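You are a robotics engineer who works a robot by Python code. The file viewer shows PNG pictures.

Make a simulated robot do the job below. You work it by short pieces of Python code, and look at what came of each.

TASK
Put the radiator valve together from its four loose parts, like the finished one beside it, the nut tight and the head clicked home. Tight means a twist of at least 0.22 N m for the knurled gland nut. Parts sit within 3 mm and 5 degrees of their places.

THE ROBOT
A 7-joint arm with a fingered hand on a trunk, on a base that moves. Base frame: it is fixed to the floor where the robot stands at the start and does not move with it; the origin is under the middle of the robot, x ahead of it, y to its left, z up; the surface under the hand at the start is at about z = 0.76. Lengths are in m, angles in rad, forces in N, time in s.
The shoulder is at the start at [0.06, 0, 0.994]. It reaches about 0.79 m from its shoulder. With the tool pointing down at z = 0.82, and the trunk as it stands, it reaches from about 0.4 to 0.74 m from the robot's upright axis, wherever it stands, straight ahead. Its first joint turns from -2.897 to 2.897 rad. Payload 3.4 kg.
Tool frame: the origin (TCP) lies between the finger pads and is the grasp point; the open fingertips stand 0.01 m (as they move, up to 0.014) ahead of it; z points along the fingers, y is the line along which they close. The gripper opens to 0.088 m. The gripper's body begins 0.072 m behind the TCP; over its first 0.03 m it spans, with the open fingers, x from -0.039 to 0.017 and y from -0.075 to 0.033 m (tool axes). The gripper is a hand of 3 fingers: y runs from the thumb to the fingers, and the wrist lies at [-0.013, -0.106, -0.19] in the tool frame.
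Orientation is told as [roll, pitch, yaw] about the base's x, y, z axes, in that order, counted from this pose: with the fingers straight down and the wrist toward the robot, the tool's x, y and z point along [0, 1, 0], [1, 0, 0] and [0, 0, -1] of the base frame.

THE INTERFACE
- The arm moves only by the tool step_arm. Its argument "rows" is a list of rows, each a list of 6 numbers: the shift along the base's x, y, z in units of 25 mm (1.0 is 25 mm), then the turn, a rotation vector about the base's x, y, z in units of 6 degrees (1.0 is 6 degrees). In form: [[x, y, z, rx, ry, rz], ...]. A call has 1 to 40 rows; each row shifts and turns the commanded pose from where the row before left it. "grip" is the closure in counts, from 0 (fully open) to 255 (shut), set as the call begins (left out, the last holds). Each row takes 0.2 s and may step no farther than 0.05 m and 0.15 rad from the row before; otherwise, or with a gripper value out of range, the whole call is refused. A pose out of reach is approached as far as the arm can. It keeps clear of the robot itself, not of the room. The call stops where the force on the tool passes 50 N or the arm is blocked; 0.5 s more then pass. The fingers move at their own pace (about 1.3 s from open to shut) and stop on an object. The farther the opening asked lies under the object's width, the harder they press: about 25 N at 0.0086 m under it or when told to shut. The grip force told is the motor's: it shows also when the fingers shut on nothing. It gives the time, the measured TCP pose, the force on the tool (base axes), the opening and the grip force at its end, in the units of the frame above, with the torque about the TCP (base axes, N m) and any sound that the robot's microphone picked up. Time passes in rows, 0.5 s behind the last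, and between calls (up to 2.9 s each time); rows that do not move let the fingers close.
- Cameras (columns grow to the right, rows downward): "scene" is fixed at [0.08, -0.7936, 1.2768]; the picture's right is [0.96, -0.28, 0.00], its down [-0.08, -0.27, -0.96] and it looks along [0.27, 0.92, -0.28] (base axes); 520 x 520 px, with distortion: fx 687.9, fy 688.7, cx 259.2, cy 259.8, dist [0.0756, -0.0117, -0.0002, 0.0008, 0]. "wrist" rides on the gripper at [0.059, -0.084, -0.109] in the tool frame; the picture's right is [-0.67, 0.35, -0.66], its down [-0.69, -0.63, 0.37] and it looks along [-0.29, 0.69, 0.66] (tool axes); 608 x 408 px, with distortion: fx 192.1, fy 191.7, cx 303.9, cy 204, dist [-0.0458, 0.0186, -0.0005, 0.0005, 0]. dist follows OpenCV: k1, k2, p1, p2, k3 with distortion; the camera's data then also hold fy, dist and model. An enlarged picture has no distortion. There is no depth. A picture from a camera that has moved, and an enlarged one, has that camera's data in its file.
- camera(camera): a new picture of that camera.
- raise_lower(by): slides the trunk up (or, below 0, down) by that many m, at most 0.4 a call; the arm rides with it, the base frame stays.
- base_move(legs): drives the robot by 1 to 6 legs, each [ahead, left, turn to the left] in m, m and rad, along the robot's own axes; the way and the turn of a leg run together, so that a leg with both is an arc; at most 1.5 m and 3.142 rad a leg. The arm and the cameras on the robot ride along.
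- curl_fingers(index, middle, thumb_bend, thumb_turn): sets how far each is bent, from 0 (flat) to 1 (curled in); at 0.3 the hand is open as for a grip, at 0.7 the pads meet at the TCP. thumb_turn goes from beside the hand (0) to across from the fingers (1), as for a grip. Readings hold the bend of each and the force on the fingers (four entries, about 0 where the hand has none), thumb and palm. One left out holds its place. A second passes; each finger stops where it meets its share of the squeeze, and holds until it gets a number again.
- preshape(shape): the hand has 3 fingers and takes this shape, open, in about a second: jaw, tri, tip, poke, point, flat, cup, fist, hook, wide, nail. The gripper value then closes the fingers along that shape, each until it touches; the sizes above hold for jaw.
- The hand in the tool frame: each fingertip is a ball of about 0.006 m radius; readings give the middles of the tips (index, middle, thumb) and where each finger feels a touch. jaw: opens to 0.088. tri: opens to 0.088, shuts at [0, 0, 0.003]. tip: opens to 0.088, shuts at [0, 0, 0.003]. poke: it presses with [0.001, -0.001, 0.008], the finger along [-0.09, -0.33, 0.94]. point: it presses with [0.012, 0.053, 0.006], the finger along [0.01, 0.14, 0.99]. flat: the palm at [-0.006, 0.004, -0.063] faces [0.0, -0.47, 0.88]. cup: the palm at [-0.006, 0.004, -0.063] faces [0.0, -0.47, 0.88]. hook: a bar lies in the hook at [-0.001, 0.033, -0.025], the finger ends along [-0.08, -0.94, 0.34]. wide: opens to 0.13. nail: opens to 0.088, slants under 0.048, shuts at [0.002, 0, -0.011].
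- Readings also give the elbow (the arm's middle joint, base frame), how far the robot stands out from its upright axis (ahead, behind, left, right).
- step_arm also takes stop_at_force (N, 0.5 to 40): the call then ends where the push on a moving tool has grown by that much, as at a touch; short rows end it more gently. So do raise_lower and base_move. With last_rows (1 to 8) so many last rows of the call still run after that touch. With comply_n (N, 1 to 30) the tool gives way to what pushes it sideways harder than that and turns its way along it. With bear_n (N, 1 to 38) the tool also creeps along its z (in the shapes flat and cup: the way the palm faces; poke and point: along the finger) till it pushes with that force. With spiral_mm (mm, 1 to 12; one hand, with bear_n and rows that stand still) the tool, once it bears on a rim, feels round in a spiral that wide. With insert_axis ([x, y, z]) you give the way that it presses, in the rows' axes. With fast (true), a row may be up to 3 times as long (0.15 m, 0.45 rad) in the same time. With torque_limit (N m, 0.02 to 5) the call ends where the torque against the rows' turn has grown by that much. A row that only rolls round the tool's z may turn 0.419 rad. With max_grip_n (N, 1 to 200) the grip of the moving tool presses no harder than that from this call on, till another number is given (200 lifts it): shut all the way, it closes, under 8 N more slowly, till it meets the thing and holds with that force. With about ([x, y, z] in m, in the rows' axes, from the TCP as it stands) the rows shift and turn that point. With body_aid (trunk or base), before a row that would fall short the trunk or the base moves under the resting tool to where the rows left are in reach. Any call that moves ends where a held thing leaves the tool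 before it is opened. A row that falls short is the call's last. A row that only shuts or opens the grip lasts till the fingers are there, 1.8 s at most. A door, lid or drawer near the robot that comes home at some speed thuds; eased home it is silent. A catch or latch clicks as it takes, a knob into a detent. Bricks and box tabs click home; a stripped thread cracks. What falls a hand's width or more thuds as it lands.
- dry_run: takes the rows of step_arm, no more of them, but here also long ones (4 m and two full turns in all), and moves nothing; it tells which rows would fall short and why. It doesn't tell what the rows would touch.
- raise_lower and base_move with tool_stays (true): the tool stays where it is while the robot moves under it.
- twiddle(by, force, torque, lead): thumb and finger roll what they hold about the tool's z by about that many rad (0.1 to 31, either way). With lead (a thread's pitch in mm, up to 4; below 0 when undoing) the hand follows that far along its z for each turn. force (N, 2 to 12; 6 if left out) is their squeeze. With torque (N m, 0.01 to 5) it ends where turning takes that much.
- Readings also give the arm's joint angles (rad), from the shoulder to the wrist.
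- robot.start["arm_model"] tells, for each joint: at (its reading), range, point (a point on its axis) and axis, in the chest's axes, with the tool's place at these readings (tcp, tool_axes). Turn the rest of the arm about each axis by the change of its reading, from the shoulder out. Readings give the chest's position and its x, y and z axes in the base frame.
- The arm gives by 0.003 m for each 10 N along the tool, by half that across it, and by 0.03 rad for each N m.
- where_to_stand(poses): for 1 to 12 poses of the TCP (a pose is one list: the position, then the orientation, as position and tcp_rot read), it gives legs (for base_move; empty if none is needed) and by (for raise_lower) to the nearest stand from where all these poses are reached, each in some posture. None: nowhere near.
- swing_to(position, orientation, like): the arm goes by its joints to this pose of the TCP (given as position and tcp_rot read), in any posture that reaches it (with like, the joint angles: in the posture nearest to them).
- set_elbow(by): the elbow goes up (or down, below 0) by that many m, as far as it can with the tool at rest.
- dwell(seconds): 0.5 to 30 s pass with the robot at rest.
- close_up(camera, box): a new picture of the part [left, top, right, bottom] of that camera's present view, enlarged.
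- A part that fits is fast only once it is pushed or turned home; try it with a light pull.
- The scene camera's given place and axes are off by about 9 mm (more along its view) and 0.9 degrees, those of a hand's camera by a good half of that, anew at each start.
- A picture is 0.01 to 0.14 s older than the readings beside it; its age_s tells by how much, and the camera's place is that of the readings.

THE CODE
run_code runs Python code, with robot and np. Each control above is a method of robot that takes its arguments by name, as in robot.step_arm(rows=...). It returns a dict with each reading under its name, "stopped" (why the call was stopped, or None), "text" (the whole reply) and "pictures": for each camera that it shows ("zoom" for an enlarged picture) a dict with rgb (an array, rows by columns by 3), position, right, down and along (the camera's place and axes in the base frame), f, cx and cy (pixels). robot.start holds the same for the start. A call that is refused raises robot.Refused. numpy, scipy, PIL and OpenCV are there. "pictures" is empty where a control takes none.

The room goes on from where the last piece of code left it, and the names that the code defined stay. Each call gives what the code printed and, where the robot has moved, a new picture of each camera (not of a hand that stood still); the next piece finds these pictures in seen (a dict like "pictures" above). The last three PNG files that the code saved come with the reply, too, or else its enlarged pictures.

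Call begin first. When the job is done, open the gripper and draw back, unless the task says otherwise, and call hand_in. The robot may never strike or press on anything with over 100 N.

Request:
begin()

```text
The code runs in /workdir/runs/start0.
t: 0.0
position: [0.1598, 0.3703, 1.0438]
tcp_rot: [0.0, -0.002, -0.001]
ft_force: [-0.2, 0.3, -0.8]
wrist_torque: [-0.01, 0.01, -0.02]
gripper_width: 0.0873
gripper_force: 0.0
shape: jaw
bend: [0.3, 0.3, 0.3, 0.97]
finger forces: [0.0, 0.0, 0.0, 0.0, 0.0, 0.1]
fingertips: [[0.005, 0.0488, 0.0023], [-0.0087, 0.0501, 0.0034], [-0.0003, -0.0506, 0.0017]]
joint angles: [0.23, -0.291, 1.607, 1.7, -0.356, 1.323, 1.466]
elbow: [-0.0044, 0.0538, 1.2431]
trunk travel left (down, up): [-0.467, 0.123]
robot x, y, heading: [0.0048, 0.001, 0.003]
stands out: [0.245, 0.245, 0.448, 0.237]
chest position: [-0.0007, 0.0006, 0.994]
chest axes: [[1.0, 0.0, 0.001], [0.0, 1.0, -0.0011], [-0.001, 0.0011, 1.0]]
at 0 s; pictures: scene, wrist
```

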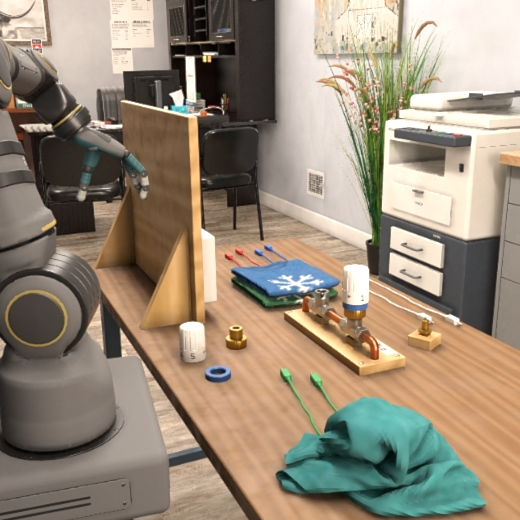

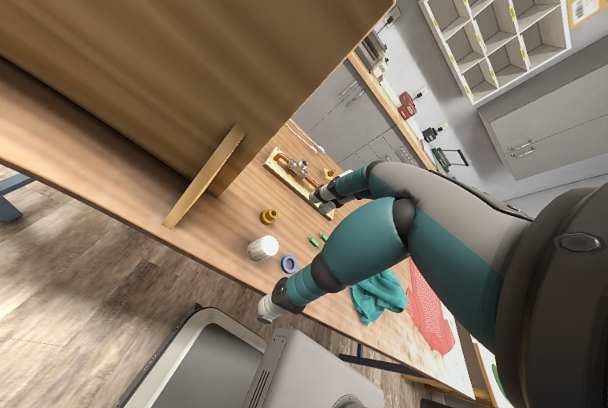

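```python
import json
print({k:v for k,v in robot.start.items() if k not in ('pictures','text')})
for c,p in robot.start['pictures'].items():
    print(c,{k:v for k,v in p.items() if k!='rgb'})
from PIL import Image
def zoom(cam,box,name):
    r=robot.close_up(camera=cam,box=box)
    p=r['pictures']['zoom']
    Image.fromarray(p['rgb']).save(name)
    print({k:v for k,v in p.items() if k!='rgb'}, p['rgb'].shape)
    return p
z1=zoom('scene',[170,300,270,400],'z1.png')
z2=zoom('scene',[280,255,410,385],'z2.png')
z3=zoom('scene',[380,290,470,380],'z3.png')
```

```text
{'stopped': None, 't': 0.0, 'position': [0.1598, 0.3703, 1.0438], 'tcp_rot': [0.0, -0.002, -0.001], 'ft_force': [-0.2, 0.3, -0.8], 'wrist_torque': [-0.01, 0.01, -0.02], 'gripper_width': 0.0873, 'gripper_force': 0.0, 'shape': 'jaw', 'bend': [0.3, 0.3, 0.3, 0.97], 'finger forces': [0.0, 0.0, 0.0, 0.0, 0.0, 0.1], 'fingertips': [[0.005, 0.0488, 0.0023], [-0.0087, 0.0501, 0.0034], [-0.0003, -0.0506, 0.0017]], 'joint angles': [0.23, -0.291, 1.607, 1.7, -0.356, 1.323, 1.466], 'elbow': [-0.0044, 0.0538, 1.2431], 'trunk travel left (down, up)': [-0.467, 0.123], 'robot x, y, heading': [0.0048, 0.001, 0.003], 'stands out': [0.245, 0.245, 0.448, 0.237], 'chest position': [-0.0007, 0.0006, 0.994], 'chest axes': [[1.0, 0.0, 0.001], [0.0, 1.0, -0.0011], [-0.001, 0.0011, 1.0]], 'arm_model': {'at': [0.22986, -0.2906, 1.60675, 1.69978, -0.35535, 1.32366, 1.46573], 'range': [[-2.86234, 2.86234], [-1.46608, 2.05949], [-2.56563, 2.56563], [0.03491, 2.56563], [-2.86234, 2.86234], [-2.00713, 2.00713], [-3.00197, 3.00197]], 'point': [[0.0608, -0.0009, -0.1532], [0.061, -0.0011, 0.0003], [0.0393, 0.0039, 0.0752], [-0.0048, 0.0493, 0.2495], [0.0093, 0.1516, 0.2689], [0.0576, 0.3554, 0.2408], [0.0997, 0.3555, 0.1849]], 'axis': [[-0.001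, 0.0011, -1.0], [0.2278, 0.9737, 0.0008], [-0.2781, 0.0642, 0.9584], [-0.9407, 0.1835, -0.2853], [0.2283, 0.9645, -0.1326], [-0.7947, 0.106, -0.5977], [0.6012, 0.0014, -0.7991]], 'slides': [False, False, False, False, False, False, False], 'tcp': [0.1633, 0.3684, 0.051], 'tool_axes': [[0.0, 1.0, 0.0018], [1.0, 0.0, -0.0008], [-0.0008, 0.0018, -1.0]]}}
scene {'position': array([ 0.08  , -0.7936,  1.2768]), 'right': array([ 0.9607, -0.2778,  0.    ]), 'down': array([-0.0768, -0.2655, -0.9611]), 'along': array([ 0.2669,  0.9232, -0.2764]), 'f': 687.9, 'cx': 259.2, 'cy': 259.8, 'fy': 688.7, 'dist': array([ 0.0756, -0.0117, -0.0002,  0.0008,  0.    ]), 'model': 'radial', 'age_s': 0.043}
wrist {'position': array([0.0776, 0.4307, 1.154 ]), 'right': array([ 0.3472, -0.6702,  0.656 ]), 'down': array([-0.6301, -0.6847, -0.366 ]), 'along': array([ 0.6945, -0.2863, -0.6601]), 'f': 192.1, 'cx': 303.9, 'cy': 204.0, 'fy': 191.7, 'dist': array([-0.0458,  0.0186, -0.0005,  0.0005,  0.    ]), 'model': 'radial', 'age_s': 0.022}
{'position': array([ 0.08  , -0.7936,  1.2768]), 'right': array([ 0.9607, -0.2778,  0.    ]), 'down': array([-0.0768, -0.2655, -0.9611]), 'along': array([ 0.2669,  0.9232, -0.2764]), 'f': 3580.8, 'cx': 463.8, 'cy': -207.8, 'age_s': 0.043} (520, 520, 3)
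{'position': array([ 0.08  , -0.7936,  1.2768]), 'right': array([ 0.9607, -0.2778,  0.    ]), 'down': array([-0.0768, -0.2655, -0.9611]), 'along': array([ 0.2669,  0.9232, -0.2764]), 'f': 2761.1, 'cx': -83.2, 'cy': 19.2, 'age_s': 0.043} (520, 520, 3)
{'position': array([ 0.08  , -0.7936,  1.2768]), 'right': array([ 0.9607, -0.2778,  0.    ]), 'down': array([-0.0768, -0.2655, -0.9611]), 'along': array([ 0.2669,  0.9232, -0.2764]), 'f': 3995.4, 'cx': -696.6, 'cy': -174.2, 'age_s': 0.043} (520, 520, 3)
at 0 s; pictures: z1.png, z2.png, z3.png
```

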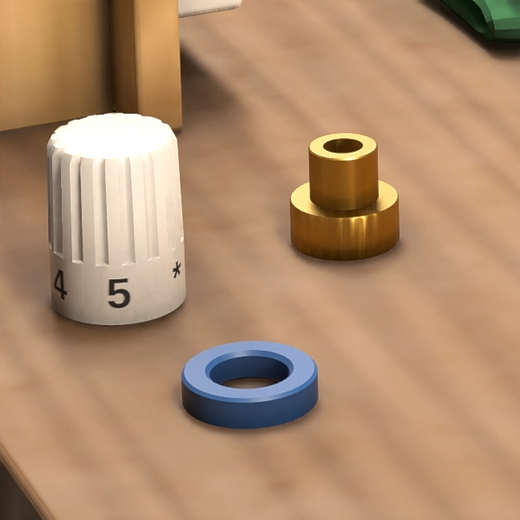

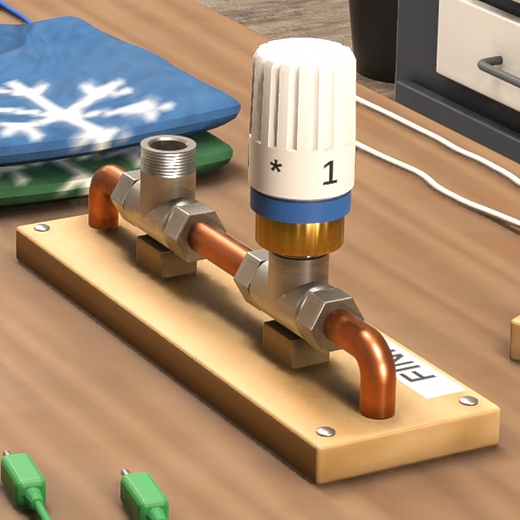

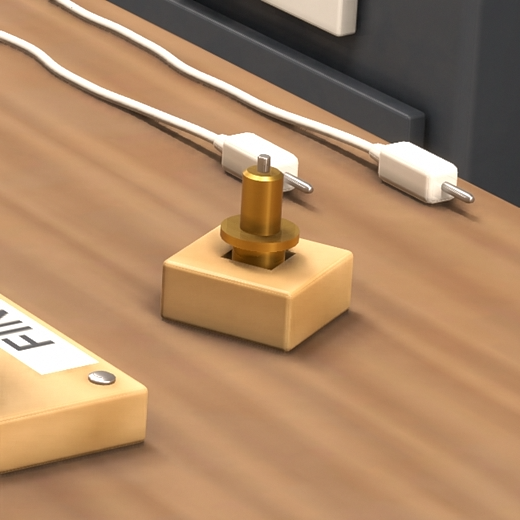

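```python
import cv2
from scipy.spatial.transform import Rotation as Rot
np.set_printoptions(precision=4,suppress=True,linewidth=150)
def ray(p,u,v):
    if 'dist' in p and p['dist'] is not None:
        K=np.array([[p['f'],0,p['cx']],[0,p.get('fy',p['f']),p['cy']],[0,0,1.]])
        x,y=cv2.undistortPoints(np.array([[[u,v]]],float),K,np.array(p['dist'],float))[0,0]
    else:
        x=(u-p['cx'])/p['f'];y=(v-p['cy'])/p.get('fy',p['f'])
    d=x*np.array(p['right'])+y*np.array(p['down'])+np.array(p['along'])
    return np.array(p['position']),d/np.linalg.norm(d)
def onz(p,u,v,z):
    o,d=ray(p,u,v); return o+d*(z-o[2])/d[2]
def proj(p,X):
    X=np.atleast_2d(np.array(X,float))-np.array(p['position'])
    c=np.stack([X@np.array(p['right']),X@np.array(p['down']),X@np.array(p['along'])],1)
    K=np.array([[p['f'],0,p['cx']],[0,p.get('fy',p['f']),p['cy']],[0,0,1.]])
    d=np.array(p['dist'],float) if 'dist' in p and p['dist'] is not None else np.zeros(5)
    return cv2.projectPoints(c,np.zeros(3),np.zeros(3),K,d)[0][:,0]
def tri(*obs):
    A=np.zeros((3,3));b=np.zeros(3);R=[]
    for p,u,v in obs:
        o,d=ray(p,u,v);M=np.eye(3)-np.outer(d,d);A+=M;b+=M@o;R.append((o,M))
    X=np.linalg.solve(A,b)
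    return X,[float(np.linalg.norm(M@(X-o))) for o,M in R]
S=robot.start['pictures']['scene'];W=robot.start['pictures']['wrist']
print('head',onz(z1,119,298,.76),'nut',onz(z1,345,238,.76),'ring',onz(z1,250,400,.76))
print('block',[onz(z3,*q,.76) for q in [(163,318),(287,351),(351,310)]])
print('board',[onz(z2,*q,.76) for q in [(17,262),(320,484),(499,443)]])
print('screen',[onz(S,*q,.76) for q in [(141,329),(194,322),(204,320),(97,268),(215,300)]])
print(tri((z1,343,146),(W,273,214)),tri((z1,250,368),(W,289,264)),tri((z2,167,145),(W,304,163)))
print('screen top',tri((S,195,117),(W,397,0)))
z4=zoom('wrist',[230,130,370,290],'z4.png')
z5=zoom('scene',[60,80,320,340],'z5.png')
z6=zoom('scene',[295,270,345,320],'z6.png')
```

```text
head [0.2851 0.3505 0.76  ] nut [0.3742 0.38   0.76  ] ring [0.311  0.2584 0.76  ]
block [array([0.6876, 0.2938, 0.76  ]), array([0.713 , 0.2585, 0.76  ]), array([0.7502, 0.2827, 0.76  ])]
board [array([0.5024, 0.4805, 0.76  ]), array([0.545 , 0.1947, 0.76  ]), array([0.638 , 0.2108, 0.76  ])]
screen [array([0.2111, 0.5156, 0.76  ]), array([0.3205, 0.5237, 0.76  ]), array([0.3427, 0.5292, 0.76  ]), array([0.1523, 0.9757, 0.76  ]), array([0.392 , 0.6451, 0.76  ])]
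(array([0.3555, 0.3354, 0.8086]), [0.009049661629170667, 0.009049661629170534]) (array([0.2975, 0.227 , 0.7826]), [0.007875978413497334, 0.00787597841349735]) (array([0.5287, 0.3565, 0.8517]), [0.01130565937776566, 0.011305659377765535])
screen top (array([0.3204, 0.4514, 1.1722]), [0.008012139997516996, 0.008012139997516411])
{'position': array([0.0776, 0.4307, 1.154 ]), 'right': array([ 0.3472, -0.6702,  0.656 ]), 'down': array([-0.6301, -0.6847, -0.366 ]), 'along': array([ 0.6945, -0.2863, -0.6601]), 'f': 484.1, 'cx': 314.1, 'cy': 189.0, 'age_s': 0.022} (410, 608, 3)
{'position': array([ 0.08  , -0.7936,  1.2768]), 'right': array([ 0.9607, -0.2778,  0.    ]), 'down': array([-0.0768, -0.2655, -0.9611]), 'along': array([ 0.2669,  0.9232, -0.2764]), 'f': 1382.3, 'cx': 397.8, 'cy': 359.0, 'age_s': 0.043} (520, 520, 3)
{'position': array([ 0.08  , -0.7936,  1.2768]), 'right': array([ 0.9607, -0.2778,  0.    ]), 'down': array([-0.0768, -0.2655, -0.9611]), 'along': array([ 0.2669,  0.9232, -0.2764]), 'f': 7167.3, 'cx': -372.7, 'cy': -106.4, 'age_s': 0.043} (520, 520, 3)
at 0 s; pictures: z4.png, z5.png, z6.png
```

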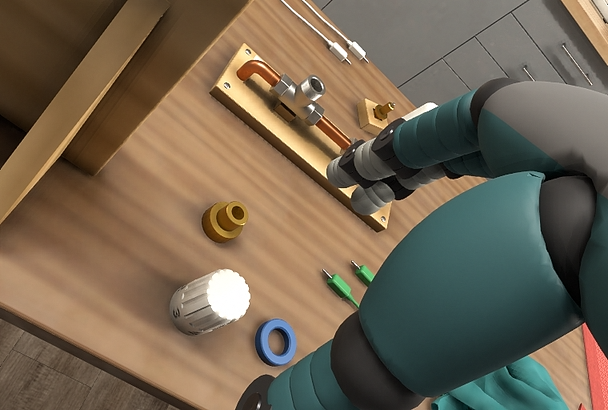

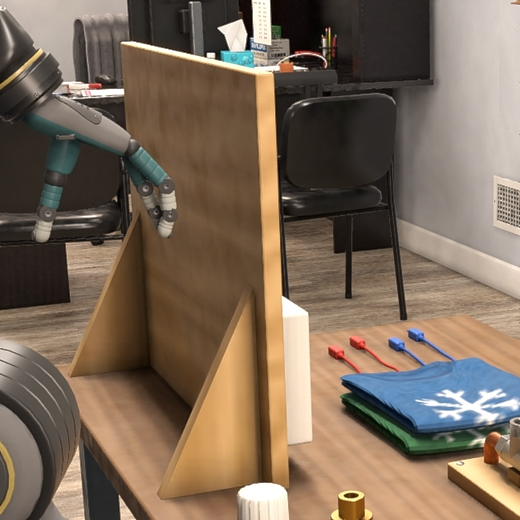

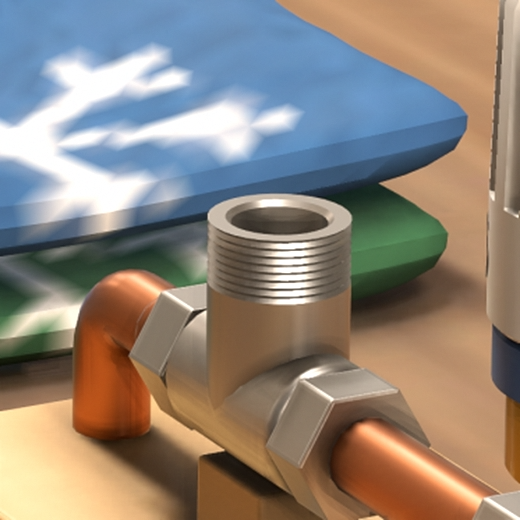

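```python
R0=np.array([[0,1,0],[1,0,0],[0,0,-1.]]).T
def Rtool(rpy): return Rot.from_euler('xyz',rpy).as_matrix()@R0
print([onz(S,*q,.76) for q in [(97,268),(170,380),(258,518),(300,240),(518,345)]])
poses={'block':[0.715,0.28,0.82,0,0,0.35],'body':[0.55,0.39,0.88,0,0,0.35],'head':[0.28,0.33,0.80,0,0,0.6],'ring':[0.30,0.24,0.77,0,0,0.6],'nut':[0.36,0.35,0.78,0,0,0.6]}
for k,v in poses.items():
    r=robot.where_to_stand(poses=[v]); print(k,r['text'])
r=robot.where_to_stand(poses=list(poses.values())); print(r)
```

```text
[array([0.1523, 0.9757, 0.76  ]), array([0.2307, 0.27  , 0.76  ]), array([ 0.2731, -0.1201,  0.76  ]), array([0.7573, 1.1058, 0.76  ]), array([0.8863, 0.2395, 0.76  ])]
block legs: [[0.15, 0.075, 0.0]]
by: 0.1
body legs: [[0.0, 0.15, 0.0]]
by: 0.0
head legs: []
by: 0.0
ring legs: []
by: 0.0
nut legs: []
by: 0.0
{'stopped': None, 'text': 'legs: [[0.225, -0.075, 0.0]]\nby: 0.1', 'legs': [[0.225, -0.075, 0.0]], 'by': 0.1, 'pictures': {}}
at 0 s; pictures: scene, wrist
```

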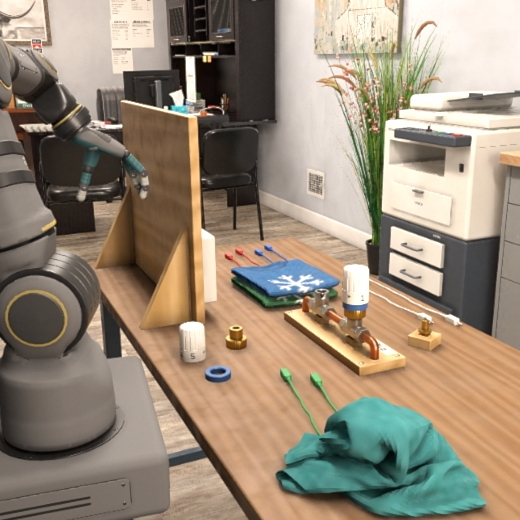

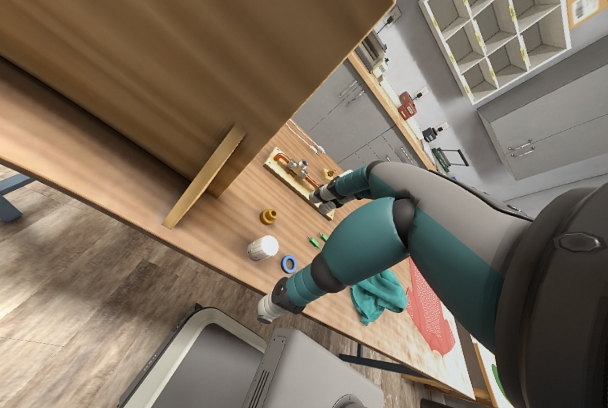

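```python
last=dict(robot.start)
LOG=[]
def keep(r,show=True):
    global last
    if 'position' in r: last=r
    if show: brief(r)
    return r
def brief(r):
    print('t',r.get('t'),'pos',r.get('position'),'rot',r.get('tcp_rot'),'F',r.get('ft_force'),'T',r.get('wrist_torque'),'w',r.get('gripper_width'),'gf',r.get('gripper_force'),'STOP:' ,r.get('stopped'))
    known=('t:','position:','tcp_rot:','ft_force:','wrist_torque:','gripper_width:','gripper_force:','shape:','bend:','finger forces:','fingertips:','joint angles:','elbow:','trunk travel','robot x','stands out','chest ')
    for l in r.get('text','').split('\n'):
        if l and not l.startswith(known): print('   >',l)
def rows_to(pos,rpy=None,step=0.03,astep=0.1):
    p0=np.array(last['position']);d=np.array(pos,float)-p0
    rv=np.zeros(3)
    if rpy is not None:
        rv=(Rot.from_euler('xyz',rpy)*Rot.from_euler('xyz',last['tcp_rot']).inv()).as_rotvec()
    n=int(max(1,np.ceil(np.linalg.norm(d)/step),np.ceil(np.linalg.norm(rv)/astep)))
    return [list(map(float,np.r_[d/n/0.025,rv/n/np.radians(6)]))]*n
def goto(pos,rpy=None,step=0.03,astep=0.1,show=True,**kw):
    rows=rows_to(pos,rpy,step,astep)
    while rows:
        r=keep(robot.step_arm(rows=rows[:40],**kw),show); rows=rows[40:]
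        if r['stopped']: break
    return r
def dry(pos,rpy=None):
    print(robot.dry_run(rows=rows_to(pos,rpy,0.04,0.12))['text'])
dry([0.25,0.2,1.04],[0,0,0])
r=goto([0.20,0.25,1.04],[0,0,0])
r=goto([0.36,0.18,1.0],[0,0,0.2])
print(r['text'])
```

```text
every row is in reach
fingertips at the last pose, as now bent (base frame): [[0.301, 0.204, 1.039], [0.302, 0.19, 1.037], [0.202, 0.199, 1.04]]
t 2.5 pos [0.2031, 0.2491, 1.0394] rot [-0.002, -0.002, -0.001] F [-0.5, -0.2, 0.1] T [0.02, -0.01, 0.03] w 0.0874 gf 0.1 STOP: None
   > joints allow a turn about the tool's z of: [1.396, -3.316]
t 4.4 pos [0.3621, 0.1801, 1.0004] rot [0.004, 0.007, 0.2] F [0.0, -0.5, 0.1] T [0.02, 0.01, 0.0] w 0.0874 gf 0.0 STOP: None
   > joints allow a turn about the tool's z of: [2.443, -2.967]
t: 4.4
position: [0.3621, 0.1801, 1.0004]
tcp_rot: [0.004, 0.007, 0.2]
ft_force: [0.0, -0.5, 0.1]
wrist_torque: [0.02, 0.01, 0.0]
gripper_width: 0.0874
gripper_force: 0.0
shape: jaw
bend: [0.3, 0.3, 0.3, 0.97]
finger forces: [0.1, 0.1, 0.1, 0.0, 0.1, 0.0]
fingertips: [[0.005, 0.0488, 0.0023], [-0.0087, 0.0501, 0.0034], [-0.0003, -0.0506, 0.0017]]
joint angles: [-0.449, -0.356, 0.141, 2.22, -0.281, 0.695, 0.56]
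elbow: [0.0037, -0.0194, 1.2501]
joints allow a turn about the tool's z of: [2.443, -2.967]
trunk travel left (down, up): [-0.467, 0.123]
robot x, y, heading: [0.0048, 0.001, 0.003]
stands out: [0.428, 0.245, 0.258, 0.237]
chest position: [-0.0004, 0.0002, 0.9939]
chest axes: [[1.0, 0.0, 0.0007], [0.0, 1.0, -0.0007], [-0.0007, 0.0007, 1.0]]
at 4 s; pictures: scene, wrist
```

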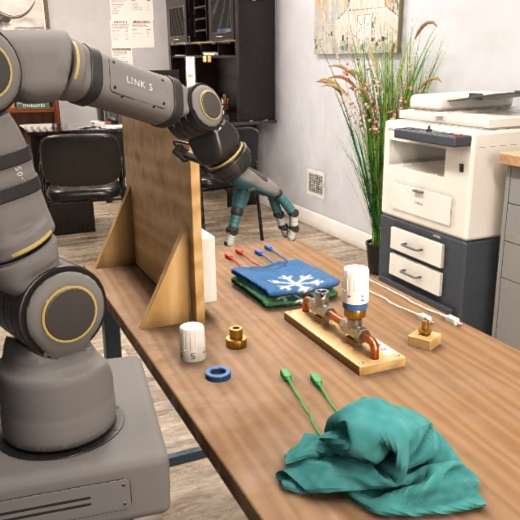

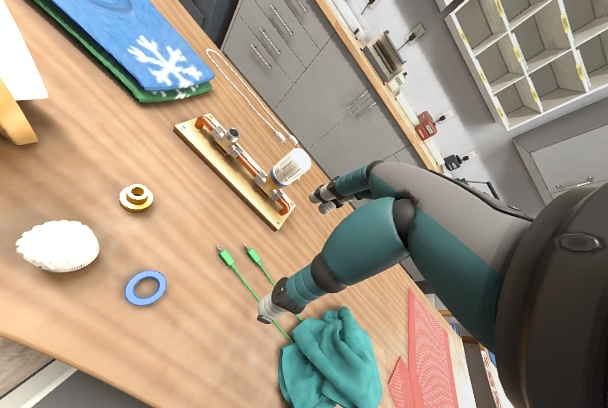

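```python
import time,pickle
def zoomq(cam,box):
    r=robot.close_up(camera=cam,box=[int(b) for b in box]); return r['pictures']['zoom']
VIEWS=[]
def survey(tag):
    v=dict(tag=tag,pos=np.array(last['position']),rot=np.array(last['tcp_rot']),base=last['robot x, y, heading'])
    v['full']=robot.camera(camera='wrist')['pictures']['wrist']
    v['tiles']=[zoomq('wrist',b) for b in ([0,0,228,153],[0,128,228,281],[0,255,228,408],[190,0,418,153],[170,110,398,263],[190,255,418,408])]
    v['scene']=robot.camera(camera='scene')['pictures']['scene']
    VIEWS.append(v); return v
t0=time.time()
v=survey('a'); print(time.time()-t0)
for p in v['tiles']: print(p['f'],p['cx'],p['cy'],p['position'],p['along'],p['rgb'].shape)
def tool_cam(v):
    R=Rtool(v['rot']);p=v['full']
    return R.T@(p['position']-v['pos']),R.T@np.array([p['right'],p['down'],p['along']]).T
print(tool_cam(v))
Image.fromarray(np.vstack([np.hstack([v['tiles'][0]['rgb'],v['tiles'][3]['rgb']]),np.hstack([v['tiles'][1]['rgb'],v['tiles'][4]['rgb']])])).save('a.png')
```

```text
4.9697959423065186
493.8 792.1 539.8 [0.2684 0.2217 1.1107] [ 0.732  -0.1398 -0.6668] (410, 608, 3)
498.2 797.3 202.9 [0.2684 0.2217 1.1107] [ 0.732  -0.1398 -0.6668] (410, 608, 3)
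493.1 791.5 -131.5 [0.2684 0.2217 1.1107] [ 0.732  -0.1398 -0.6668] (410, 608, 3)
495.7 304.2 541.7 [0.2684 0.2217 1.1107] [ 0.732  -0.1398 -0.6668] (410, 608, 3)
501.1 358.1 251.7 [0.2684 0.2217 1.1107] [ 0.732  -0.1398 -0.6668] (410, 608, 3)
493.6 304.2 -131.9 [0.2684 0.2217 1.1107] [ 0.732  -0.1398 -0.6668] (410, 608, 3)
(array([ 0.0598, -0.0843, -0.1095]), array([[-0.6701, -0.6853, -0.2851],
       [ 0.3485, -0.6296,  0.6943],
       [-0.6553,  0.3659,  0.6608]]))
at 4 s; pictures: a.png
```

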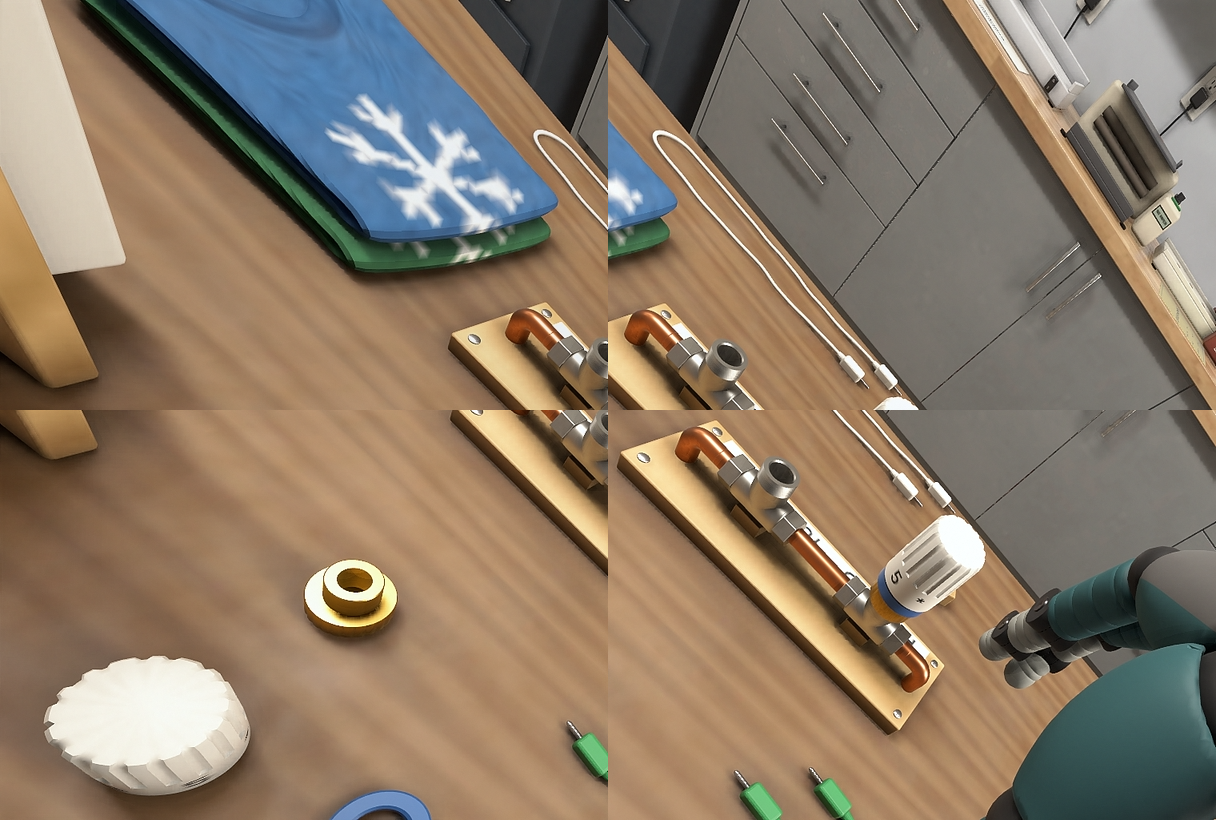

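```python
for tag,p,rpy in [('b',[0.38,0.22,0.92],[0,0,0.7]),('c',[0.40,0.26,0.93],[0,0,1.1]),('d',[0.42,0.22,0.98],[0,0.25,0.5]),('e',[0.46,0.28,1.0],[-0.25,0,0.3])]:
    rows=rows_to(p,rpy,0.04,0.12); d=robot.dry_run(rows=rows)['text']; print(tag,d.split('\n')[0])
    if not d.startswith('every row'): continue
    r=goto(p,rpy); print(r['elbow'])
    if r['stopped']: break
    survey(tag)
Image.fromarray(np.vstack([np.hstack([VIEWS[1]['full']['rgb'],VIEWS[2]['full']['rgb']]),np.hstack([VIEWS[3]['full']['rgb'],VIEWS[-1]['full']['rgb']])])).save('a.png')
```

```text
b every row is in reach
t 6.3 pos [0.3777, 0.2191, 0.921] rot [-0.005, -0.002, 0.699] F [0.2, -0.3, -0.3] T [0.03, -0.03, -0.01] w 0.0874 gf 0.0 STOP: None
   > joints allow a turn about the tool's z of: [0.0, 0.0]
[0.0691, -0.0033, 1.2561]
c every row is in reach
t 7.9 pos [0.4009, 0.2595, 0.9287] rot [-0.001, 0.0, 1.101] F [0.6, -0.2, -0.7] T [0.01, 0.01, 0.03] w 0.0874 gf 0.0 STOP: None
   > joints allow a turn about the tool's z of: [0.175, -2.269]
[0.1098, 0.0331, 1.2518]
d every row is in reach
t 10.0 pos [0.4189, 0.2229, 0.9814] rot [0.004, 0.249, 0.501] F [-0.3, 0.0, -0.1] T [0.0, -0.03, -0.02] w 0.0874 gf 0.0 STOP: None
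   > joints allow a turn about the tool's z of: [1.92, -1.92]
[0.1059, 0.0363, 1.2503]
e every row is in reach
t 11.3 pos [0.4574, 0.2774, 1.0002] rot [-0.249, 0.003, 0.305] F [0.0, -1.1, -0.3] T [0.0, 0.05, 0.02] w 0.0874 gf 0.0 STOP: None
   > joints allow a turn about the tool's z of: [1.571, -1.92]
[0.1086, 0.0827, 1.2384]
at 11 s; pictures: scene, wrist, a.png
```

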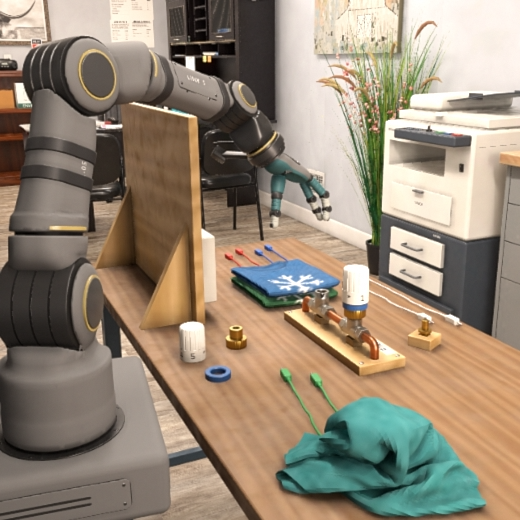

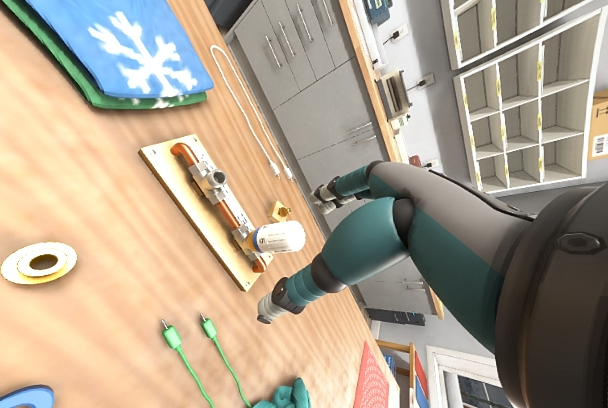

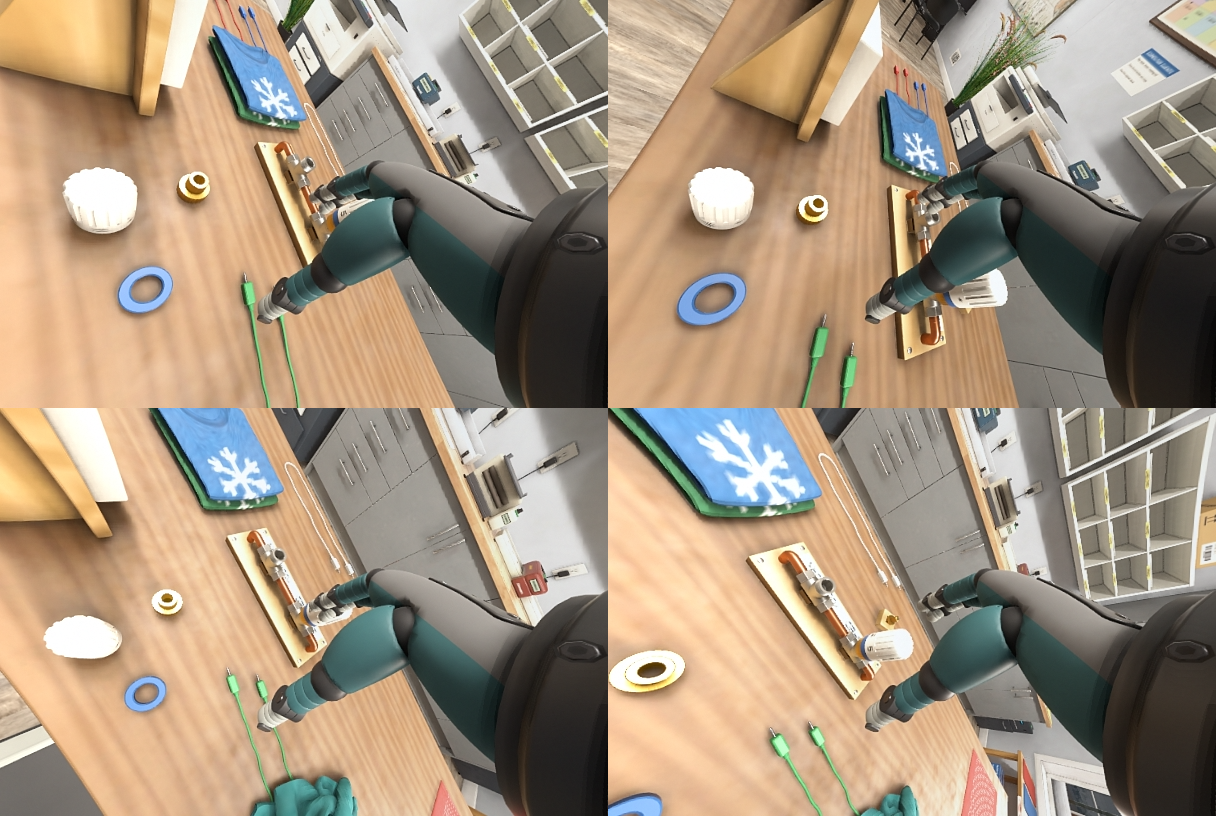

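```python
print('trunk corners',[onz(S,*q,.841) for q in [(140,360),(167,460),(150,478)]])
print('table edge',[onz(W,*q,.76) for q in [(0,160),(100,212),(200,268),(440,385)]])
sift=cv2.SIFT_create(contrastThreshold=0.02)
handmask=np.full((408,608),255,np.uint8)
cv2.fillPoly(handmask,[np.array([(250,325),(258,292),(320,245),(350,205),(305,210),(305,185),(370,155),(420,165),(530,205),(608,172),(608,408),(495,408),(490,345),(440,305),(405,265),(330,292),(295,320),(262,330)],np.int32)],0)
def feats(v):
    P=[];D=[]
    for p in v['tiles']+[v['full']]:
        g=cv2.cvtColor(p['rgb'],cv2.COLOR_RGB2GRAY)
        k,d=sift.detectAndCompute(g,None)
        for kk,dd in zip(k,d):
            o,r=ray(p,*kk.pt)
            q=proj(v['full'],o+r)[0]
            if not(0<=q[0]<607 and 0<=q[1]<407) or not handmask[int(q[1]),int(q[0])]: continue
            if p is v['full'] and q[0]<418: continue
            Rc=np.array([p['right'],p['down'],p['along']])
            P.append(Rc@r);D.append(dd)
    v['b']=np.array(P);v['d']=np.array(D);return len(P)
print([feats(v) for v in VIEWS])
for v in VIEWS: print(tool_cam(v)[0],tool_cam(v)[1].ravel())
```

```text
trunk corners [array([0.1742, 0.184 , 0.841 ]), array([ 0.1719, -0.0983,  0.841 ]), array([ 0.149 , -0.1277,  0.841 ])]
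table edge [array([0.1484, 0.6574, 0.76  ]), array([0.1588, 0.5486, 0.76  ]), array([0.1771, 0.3791, 0.76  ]), array([ 0.3228, -0.6226,  0.76  ])]
[1468, 1217, 2401, 1131, 1516]
[ 0.0598 -0.0843 -0.1095] [-0.6701 -0.6853 -0.2851  0.3485 -0.6296  0.6943 -0.6553  0.3659  0.6608]
[ 0.059  -0.0829 -0.1111] [-0.6692 -0.6855 -0.2868  0.3495 -0.631   0.6927 -0.6558  0.3633  0.6618]
[ 0.0596 -0.0845 -0.1099] [-0.67   -0.6859 -0.2839  0.3506 -0.6294  0.6936 -0.6544  0.3651  0.6622]
[ 0.0612 -0.0835 -0.1094] [-0.6712 -0.6843 -0.2845  0.3463 -0.629   0.696  -0.6554  0.3687  0.6593]
[ 0.0601 -0.0814 -0.1086] [-0.6694 -0.6861 -0.2849  0.3486 -0.6288  0.6949 -0.656   0.3658  0.6602]
at 11 s; pictures: none, as the robot has not moved
```

```python
from scipy.optimize import least_squares
def campose(p): return np.array(p['position']),np.array([p['right'],p['down'],p['along']]).T
def match(i,j):
    a,b=VIEWS[i],VIEWS[j]
    m=cv2.BFMatcher().knnMatch(a['d'],b['d'],k=3)
    pr=np.array([(x[0].queryIdx,x[0].trainIdx) for x in m if x[0].distance<0.7*x[2].distance])
    A=a['b'][pr[:,0]];B=b['b'][pr[:,1]]
    oa,Ra=campose(a['full']);ob,Rb=campose(b['full'])
    t=ob-oa;t/=np.linalg.norm(t)
    n=np.cross(A@Ra.T,t);n/=np.linalg.norm(n,axis=1)[:,None]
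    e=np.abs(((B@Rb.T)*n).sum(1)); k=e<0.04
    A,B=A[k],B[k]
    if len(A)<12: return None
    E,inl=cv2.findEssentialMat(A[:,:2]/A[:,2:],B[:,:2]/B[:,2:],np.eye(3),cv2.RANSAC,0.999,0.002)
    inl=inl.ravel()>0
    return A[inl],B[inl]
def build():
    M={}
    for i in range(len(VIEWS)):
        for j in range(i+1,len(VIEWS)):
            m=match(i,j)
            if m is not None and len(m[0])>=12: M[i,j]=m
    return M
M=build();print({k:len(v[0]) for k,v in M.items()})
def fit(M,sp=0.0006,sr=0.0015):
    n=len(VIEWS)
    def poses(x):
        out=[]
        for i,v in enumerate(VIEWS):
            o,R=campose(v['full']);d=x[6+6*i:12+6*i]
            out.append((o+R@x[:3]+d[:3],Rot.from_rotvec(d[3:]).as_matrix()@R@Rot.from_rotvec(x[3:6]).as_matrix()))
        return out
    def res(x):
        P=poses(x);r=[]
        for (i,j),(A,B) in M.items():
            a=A@P[i][1].T;b=B@P[j][1].T;t=P[j][0]-P[i][0];t=t/np.linalg.norm(t)
            na=np.cross(a,t);nb=np.cross(b,t)
            e=(na*b).sum(1)/np.sqrt((na**2).sum(1)+(nb**2).sum(1))/0.0007
            r.append(np.sign(e)*np.sqrt(np.log1p(e**2))*0.7)
        d=x[6:].reshape(n,6)
        r+= [(d[:,:3]/sp).ravel(),(d[:,3:]/sr).ravel(),x[:3]/0.005,x[3:6]/0.01]
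        return np.concatenate(r)
    s=least_squares(res,np.zeros(6+6*n),x_scale=0.001)
    C=np.linalg.inv(s.jac.T@s.jac)
    print('he',s.x[:6],'sd',np.sqrt(np.diag(C))[:6],'rms',np.sqrt(np.mean(s.fun**2)))
    print(s.x[6:].reshape(n,6)*1000)
    return s.x,poses(s.x)
X,PO=fit(M)
```

```text
{(0, 1): 176, (0, 2): 118, (0, 3): 177, (0, 4): 176, (1, 2): 191, (1, 3): 116, (1, 4): 89, (2, 3): 113, (2, 4): 68, (3, 4): 163}
he [0.0017 0.0015 0.0034 0.0069 0.0005 0.0024] sd [0.0018 0.0012 0.0017 0.0032 0.0027 0.0029] rms 0.436836500862923
[[ 0.7739  0.1908  0.3696 -0.4441 -1.4925  1.6219]
 [-0.4869  0.6568 -0.6181  1.2111  0.0187  0.251 ]
 [ 0.1308  0.2352 -0.4451 -0.4079  0.6169 -0.439 ]
 [ 0.292  -1.0205  0.6629 -0.6477  0.2597 -0.3813]
 [-0.7095 -0.0618  0.0306 -0.3141  0.5128 -1.065 ]]
at 11 s; pictures: none, as the robot has not moved
```

```python
HE=X[:6].copy()
def corr(p,pose=None):
    q=dict(p)
    if pose is None:
        o,R=campose(p);o=o+R@HE[:3];R=R@Rot.from_rotvec(HE[3:]).as_matrix()
    else: o,R=pose
    q['position']=o;q['right'],q['down'],q['along']=R.T
    return q
pts=[]
for (i,j),(A,B) in M.items():
    for a,b in zip(A,B):
        a=PO[i][1]@a;b=PO[j][1]@b
        if a@b>np.cos(0.12): continue
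        s=np.linalg.lstsq(np.stack([a,-b],1),PO[j][0]-PO[i][0],rcond=None)[0]
        P1=PO[i][0]+a*s[0];P2=PO[j][0]+b*s[1]
        if np.linalg.norm(P1-P2)<0.001 and 0<s[0]<0.7: pts.append((P1+P2)/2)
pts=np.array(pts);print(len(pts))
h,e=np.histogram(pts[:,2],np.arange(0.74,0.83,0.002));print(list(zip(e.round(3),h)))
F=[corr(v['full'],PO[i]) for i,v in enumerate(VIEWS)]
print('ring',tri((F[0],145,287),(F[1],146,289),(F[2],104,299),(F[3],145,285)))
print('nut',tri((F[0],137,193),(F[1],199,181),(F[2],209,203),(F[3],168,190),(F[4],44,262)))
print('body',tri((F[0],234,132),(F[1],309,163),(F[3],281,146),(F[4],220,177)))
for z in (0.76,0.77,0.78): print(z,[onz(corr(W),*q,z)[:2] for q in [(0,160),(100,212),(200,268),(440,385)]],[onz(F[0],*q,z)[:2] for q in [(0,330),(155,406)]],[onz(F[2],*q,z)[:2] for q in [(0,190),(130,0)]])
```

```text
833
[(np.float64(0.74), np.int64(0)), (np.float64(0.742), np.int64(0)), (np.float64(0.744), np.int64(0)), (np.float64(0.746), np.int64(0)), (np.float64(0.748), np.int64(0)), (np.float64(0.75), np.int64(1)), (np.float64(0.752), np.int64(1)), (np.float64(0.754), np.int64(2)), (np.float64(0.756), np.int64(4)), (np.float64(0.758), np.int64(8)), (np.float64(0.76), np.int64(20)), (np.float64(0.762), np.int64(15)), (np.float64(0.764), np.int64(15)), (np.float64(0.766), np.int64(14)), (np.float64(0.768), np.int64(7)), (np.float64(0.77), np.int64(20)), (np.float64(0.772), np.int64(30)), (np.float64(0.774), np.int64(31)), (np.float64(0.776), np.int64(51)), (np.float64(0.778), np.int64(39)), (np.float64(0.78), np.int64(14)), (np.float64(0.782), np.int64(12)), (np.float64(0.784), np.int64(9)), (np.float64(0.786), np.int64(4)), (np.float64(0.788), np.int64(8)), (np.float64(0.79), np.int64(4)), (np.float64(0.792), np.int64(19)), (np.float64(0.794), np.int64(134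)), (np.float64(0.796), np.int64(126)), (np.float64(0.798), np.int64(106)), (np.float64(0.8), np.int64(68)), (np.float64(0.802), np.int64(5)), (np.float64(0.804), np.int64(2)), (np.float64(0.806), np.int64(1)), (np.float64(0.808), np.int64(1)), (np.float64(0.81), np.int64(10)), (np.float64(0.812), np.int64(6)), (np.float64(0.814), np.int64(7)), (np.float64(0.816), np.int64(6)), (np.float64(0.818), np.int64(12)), (np.float64(0.82), np.int64(5)), (np.float64(0.822), np.int64(2)), (np.float64(0.824), np.int64(0)), (np.float64(0.826), np.int64(1))]
ring (array([0.3002, 0.2212, 0.7659]), [0.0014819412838938447, 0.0006450649831112353, 0.0019146720989071024, 0.0010467942798764237])
nut (array([0.3602, 0.3337, 0.7926]), [0.0009013588681012184, 0.0008907563192859823, 0.0012720013797874517, 0.0013781671933831825, 0.0003976056692543878])
body (array([0.5367, 0.3563, 0.8374]), [0.0006920743352697633, 0.0015179146907665826, 0.0017824487302470226, 0.0014458791644357603])
0.76 [array([0.1519, 0.6557]), array([0.1625, 0.5469]), array([0.1812, 0.3778]), array([ 0.3273, -0.6125])] [array([0.214 , 0.2683]), array([0.2364, 0.1032])] [array([0.2048, 0.3023]), array([0.1573, 0.6696])]
0.77 [array([0.1501, 0.6499]), array([0.1604, 0.5439]), array([0.1786, 0.3791]), array([ 0.321 , -0.5859])] [array([0.2157, 0.2669]), array([0.2374, 0.1065])] [array([0.2087, 0.299 ]), array([0.1629, 0.653 ])]
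0.78 [array([0.1482, 0.644 ]), array([0.1583, 0.5408]), array([0.176 , 0.3804]), array([ 0.3147, -0.5594])] [array([0.2174, 0.2655]), array([0.2385, 0.1098])] [array([0.2126, 0.2958]), array([0.1686, 0.6364])]
at 11 s; pictures: none, as the robot has not moved
```

```python
r=goto([0.48,0.24,1.0],[0,0,0.15])
r=keep(robot.base_move(legs=[[0,0,0.14],[0.03,0.11,0]],tool_stays=True));print(r['robot x, y, heading'],r['elbow'],r['joint angles'])
for p,rpy in [([0.70,0.25,0.81],[0,0,0.15]),([0.70,0.25,0.90],[0,0,0.15]),([0.70,0.25,0.97],[0,0,0.15])]: dry(p,rpy)
```

```text
t 12.6 pos [0.4825, 0.2403, 0.9991] rot [-0.001, -0.001, 0.146] F [0.3, -0.5, -0.3] T [0.01, 0.02, -0.01] w 0.0874 gf 0.0 STOP: None
   > joints allow a turn about the tool's z of: [1.571, -2.269]
t 16.9 pos [0.4844, 0.239, 0.9982] rot [-0.001, -0.006, 0.142] F [0.4, 0.3, 0.6] T [-0.03, 0.02, 0.0] w 0.0874 gf 0.0 STOP: None
[0.0131, 0.1128, 0.132] [0.0909, 0.1112, 1.2556] [-0.845, -0.099, -0.665, 1.976, -0.272, 0.616, 0.326]
every row is in reach
fingertips at the last pose, as now bent (base frame): [[0.747, 0.262, 0.808], [0.75, 0.249, 0.807], [0.65, 0.243, 0.81]]
every row is in reach
fingertips at the last pose, as now bent (base frame): [[0.747, 0.262, 0.898], [0.75, 0.248, 0.897], [0.65, 0.242, 0.899]]
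every row is in reach
fingertips at the last pose, as now bent (base frame): [[0.747, 0.262, 0.968], [0.75, 0.248, 0.967], [0.65, 0.242, 0.969]]
at 17 s; pictures: scene, wrist
```

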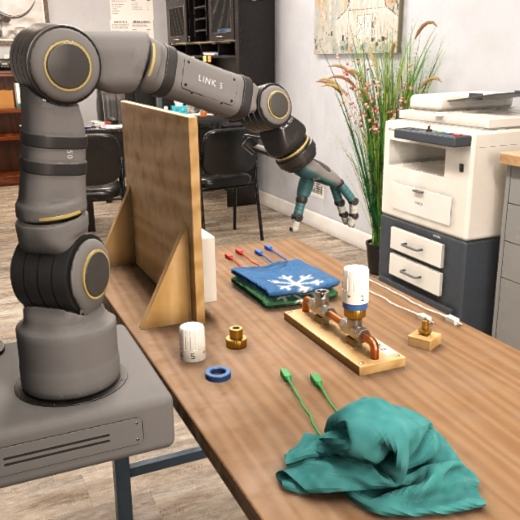

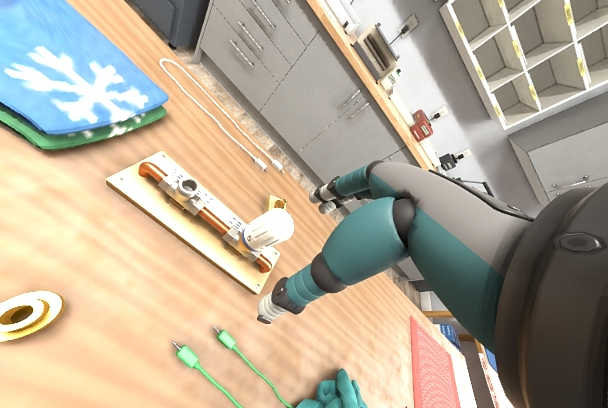

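```python
survey('f')
for tag,p,rpy in [('g',[0.58,0.33,0.97],[0,0,0.3]),('h',[0.66,0.30,0.97],[0,0,0.0]),('i',[0.69,0.24,0.96],[0,0,0.35]),('j',[0.62,0.22,0.97],[0,0,0.9])]:
    rows=rows_to(p,rpy,0.04,0.12); d=robot.dry_run(rows=rows)['text']; print(tag,d.split('\n')[0])
    if not d.startswith('every row'): continue
    r=goto(p,rpy); print(r['elbow'])
    if r['stopped']: break
    survey(tag)
Image.fromarray(np.vstack([np.hstack([VIEWS[-4]['full']['rgb'],VIEWS[-3]['full']['rgb']]),np.hstack([VIEWS[-2]['full']['rgb'],VIEWS[-1]['full']['rgb']])])).save('a.png')
print([v['tag'] for v in VIEWS])
```

```text
g every row is in reach
t 19.5 pos [0.5818, 0.3319, 0.9688] rot [0.002, 0.004, 0.3] F [0.5, 0.5, 0.3] T [0.01, 0.02, 0.02] w 0.0874 gf 0.0 STOP: None
   > joints allow a turn about the tool's z of: [1.396, -1.396]
[0.1876, 0.2104, 1.2178]
h every row is in reach
t 21.0 pos [0.657, 0.2976, 0.972] rot [-0.006, -0.002, 0.006] F [0.6, -0.3, 0.3] T [0.0, 0.0, 0.02] w 0.0874 gf 0.1 STOP: None
   > joints allow a turn about the tool's z of: [0.698, -1.047]
[0.2443, 0.2308, 1.1633]
i every row is in reach
t 22.9 pos [0.6911, 0.2413, 0.9605] rot [0.006, 0.003, 0.346] F [0.4, 0.0, 0.3] T [0.02, 0.01, -0.03] w 0.0874 gf 0.0 STOP: None
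   > joints allow a turn about the tool's z of: [0.873, -0.349]
[0.2829, 0.1735, 1.1469]
j every row is in reach
t 24.8 pos [0.6198, 0.2202, 0.9689] rot [0.0, -0.003, 0.899] F [-0.1, -0.4, -0.2] T [0.03, 0.02, -0.01] w 0.0874 gf 0.1 STOP: None
   > joints allow a turn about the tool's z of: [2.269, -0.524]
[0.251, 0.1328, 1.1903]
['a', 'b', 'c', 'd', 'e', 'f', 'g', 'h', 'i', 'j']
at 25 s; pictures: scene, wrist, a.png
```

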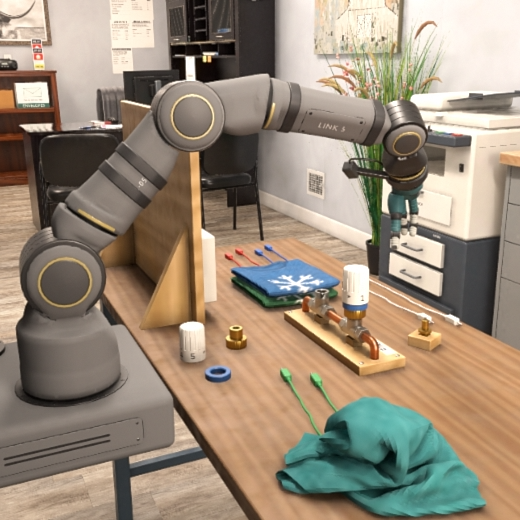

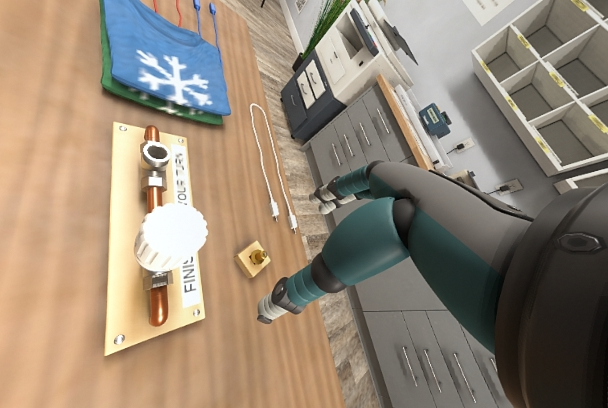

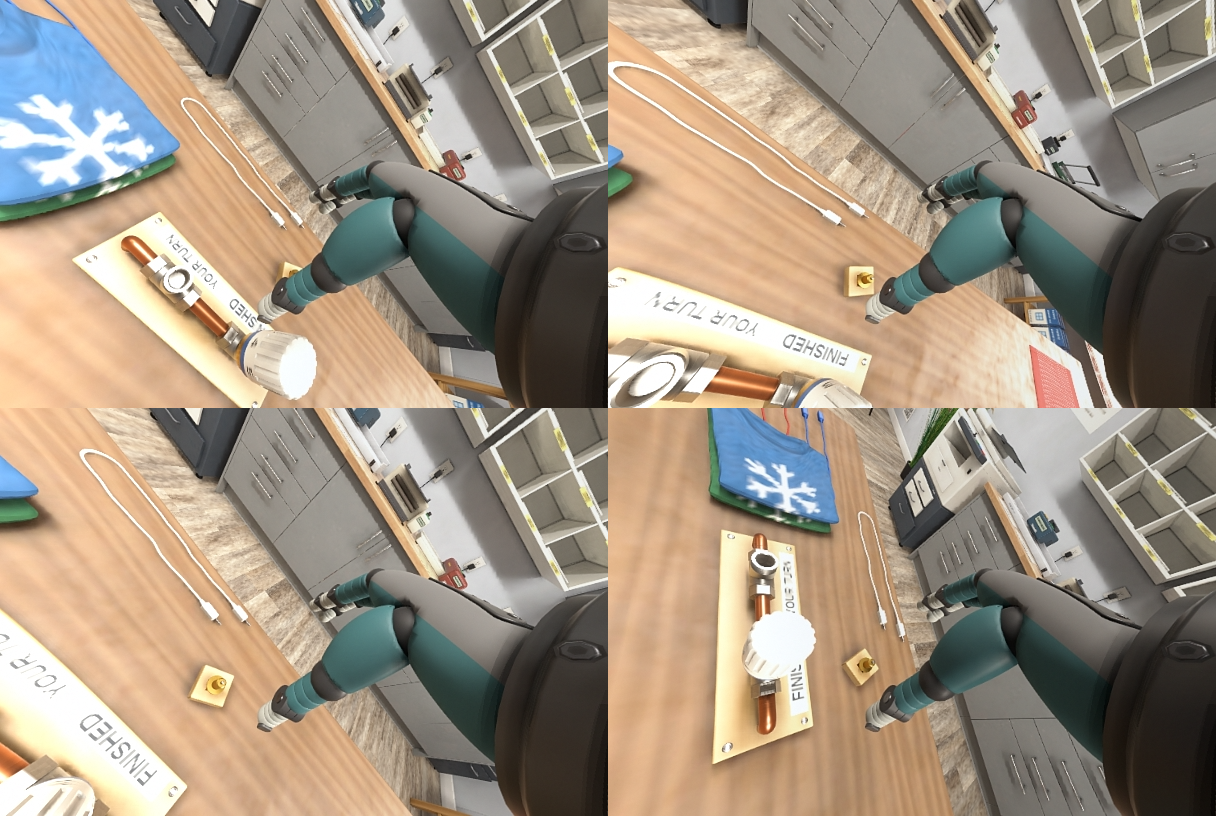

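```python
print([feats(v) for v in VIEWS[5:]])
M=build();print({k:len(v[0]) for k,v in M.items()})
X,PO=fit(M);HE=X[:6].copy()
def vcam(p,target,f=1500,size=300,up=(0,0,1)):
    # virtual upright pinhole view aimed at target, resampled from p
    o=np.array(p['position']);a=np.array(target)-o;a/=np.linalg.norm(a)
    r=np.cross(a,up);r/=np.linalg.norm(r);d=np.cross(a,r)
    u,v=np.meshgrid(np.arange(size),np.arange(size));c=(size-1)/2
    P=o+a+((u.ravel()-c)/f)[:,None]*r+((v.ravel()-c)/f)[:,None]*d
    q=proj(p,P).astype(np.float32).reshape(size,size,2)
    return dict(rgb=cv2.remap(p['rgb'],q[...,0],q[...,1],cv2.INTER_CUBIC),position=o,right=r,down=d,along=a,f=f,cx=c,cy=c)
def best(i,target):
    v=VIEWS[i];b=None
    for p in v['tiles']:
        q=corr(p,PO[i]);u=proj(q,target)[0];m=min(u[0],608-u[0],u[1],410-u[1])
        if b is None or m>b[0]: b=(m,q)
    return b[1]
def crop(i,target,span=0.08,size=300):
    q=best(i,target);return vcam(q,target,size*np.linalg.norm(q['position']-target)/span,size)
CI=[crop(i,np.array([0.695,0.25,0.795])) for i in (4,7,8,9)]
CB=[crop(i,np.array([0.537,0.356,0.837]),0.06) for i in (0,3,5,6)]
Image.fromarray(np.vstack([np.hstack([c['rgb'] for c in CI]),np.hstack([c['rgb'] for c in CB])])).save('a.png')
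```

```text
[1720, 2346, 3277, 3051, 2354]
{(0, 1): 176, (0, 2): 118, (0, 3): 177, (0, 4): 176, (0, 5): 230, (0, 6): 83, (0, 7): 51, (0, 8): 82, (0, 9): 13, (1, 2): 191, (1, 3): 116, (1, 4): 89, (1, 5): 92, (1, 6): 41, (1, 8): 27, (1, 9): 65, (2, 3): 113, (2, 4): 68, (2, 5): 75, (2, 6): 55, (2, 9): 94, (3, 4): 163, (3, 5): 160, (3, 6): 67, (3, 7): 16, (3, 8): 39, (3, 9): 23, (4, 5): 300, (4, 6): 152, (4, 7): 46, (4, 8): 76, (4, 9): 23, (5, 6): 279, (5, 7): 198, (5, 8): 189, (5, 9): 43, (6, 7): 359, (6, 8): 538, (6, 9): 239, (7, 8): 763, (7, 9): 142, (8, 9): 184}
he [-0.0009  0.0017  0.0052  0.0065  0.0014  0.0065] sd [0.0013 0.0009 0.0012 0.0014 0.0013 0.0015] rms 0.39650498462191264
[[ 0.4032  0.0707  0.1443 -0.6399 -0.8809  1.3771]
 [-0.3261  0.732  -0.3801  1.4959 -0.1163 -0.0163]
 [ 0.44    0.3439 -0.2361  0.3989 -0.3395 -0.6917]
 [ 0.3726 -0.9387  0.5321 -0.8484  0.0556 -0.2605]
 [-1.1636 -0.4708  0.043  -0.5036  1.3094 -1.2546]
 [ 0.2256  0.6377 -0.6885 -0.4822 -1.7776 -1.1433]
 [-0.9232 -0.4494  0.3712 -0.1813 -0.4506 -0.9015]
 [ 0.6856 -0.2122 -0.1432  0.2632  1.0611  0.7672]
 [ 0.5544  0.3648  0.2736  0.1622 -0.4003  1.5553]
 [-0.2682 -0.0776  0.084  -0.2246  2.0429  0.3448]]
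at 25 s; pictures: a.png
```

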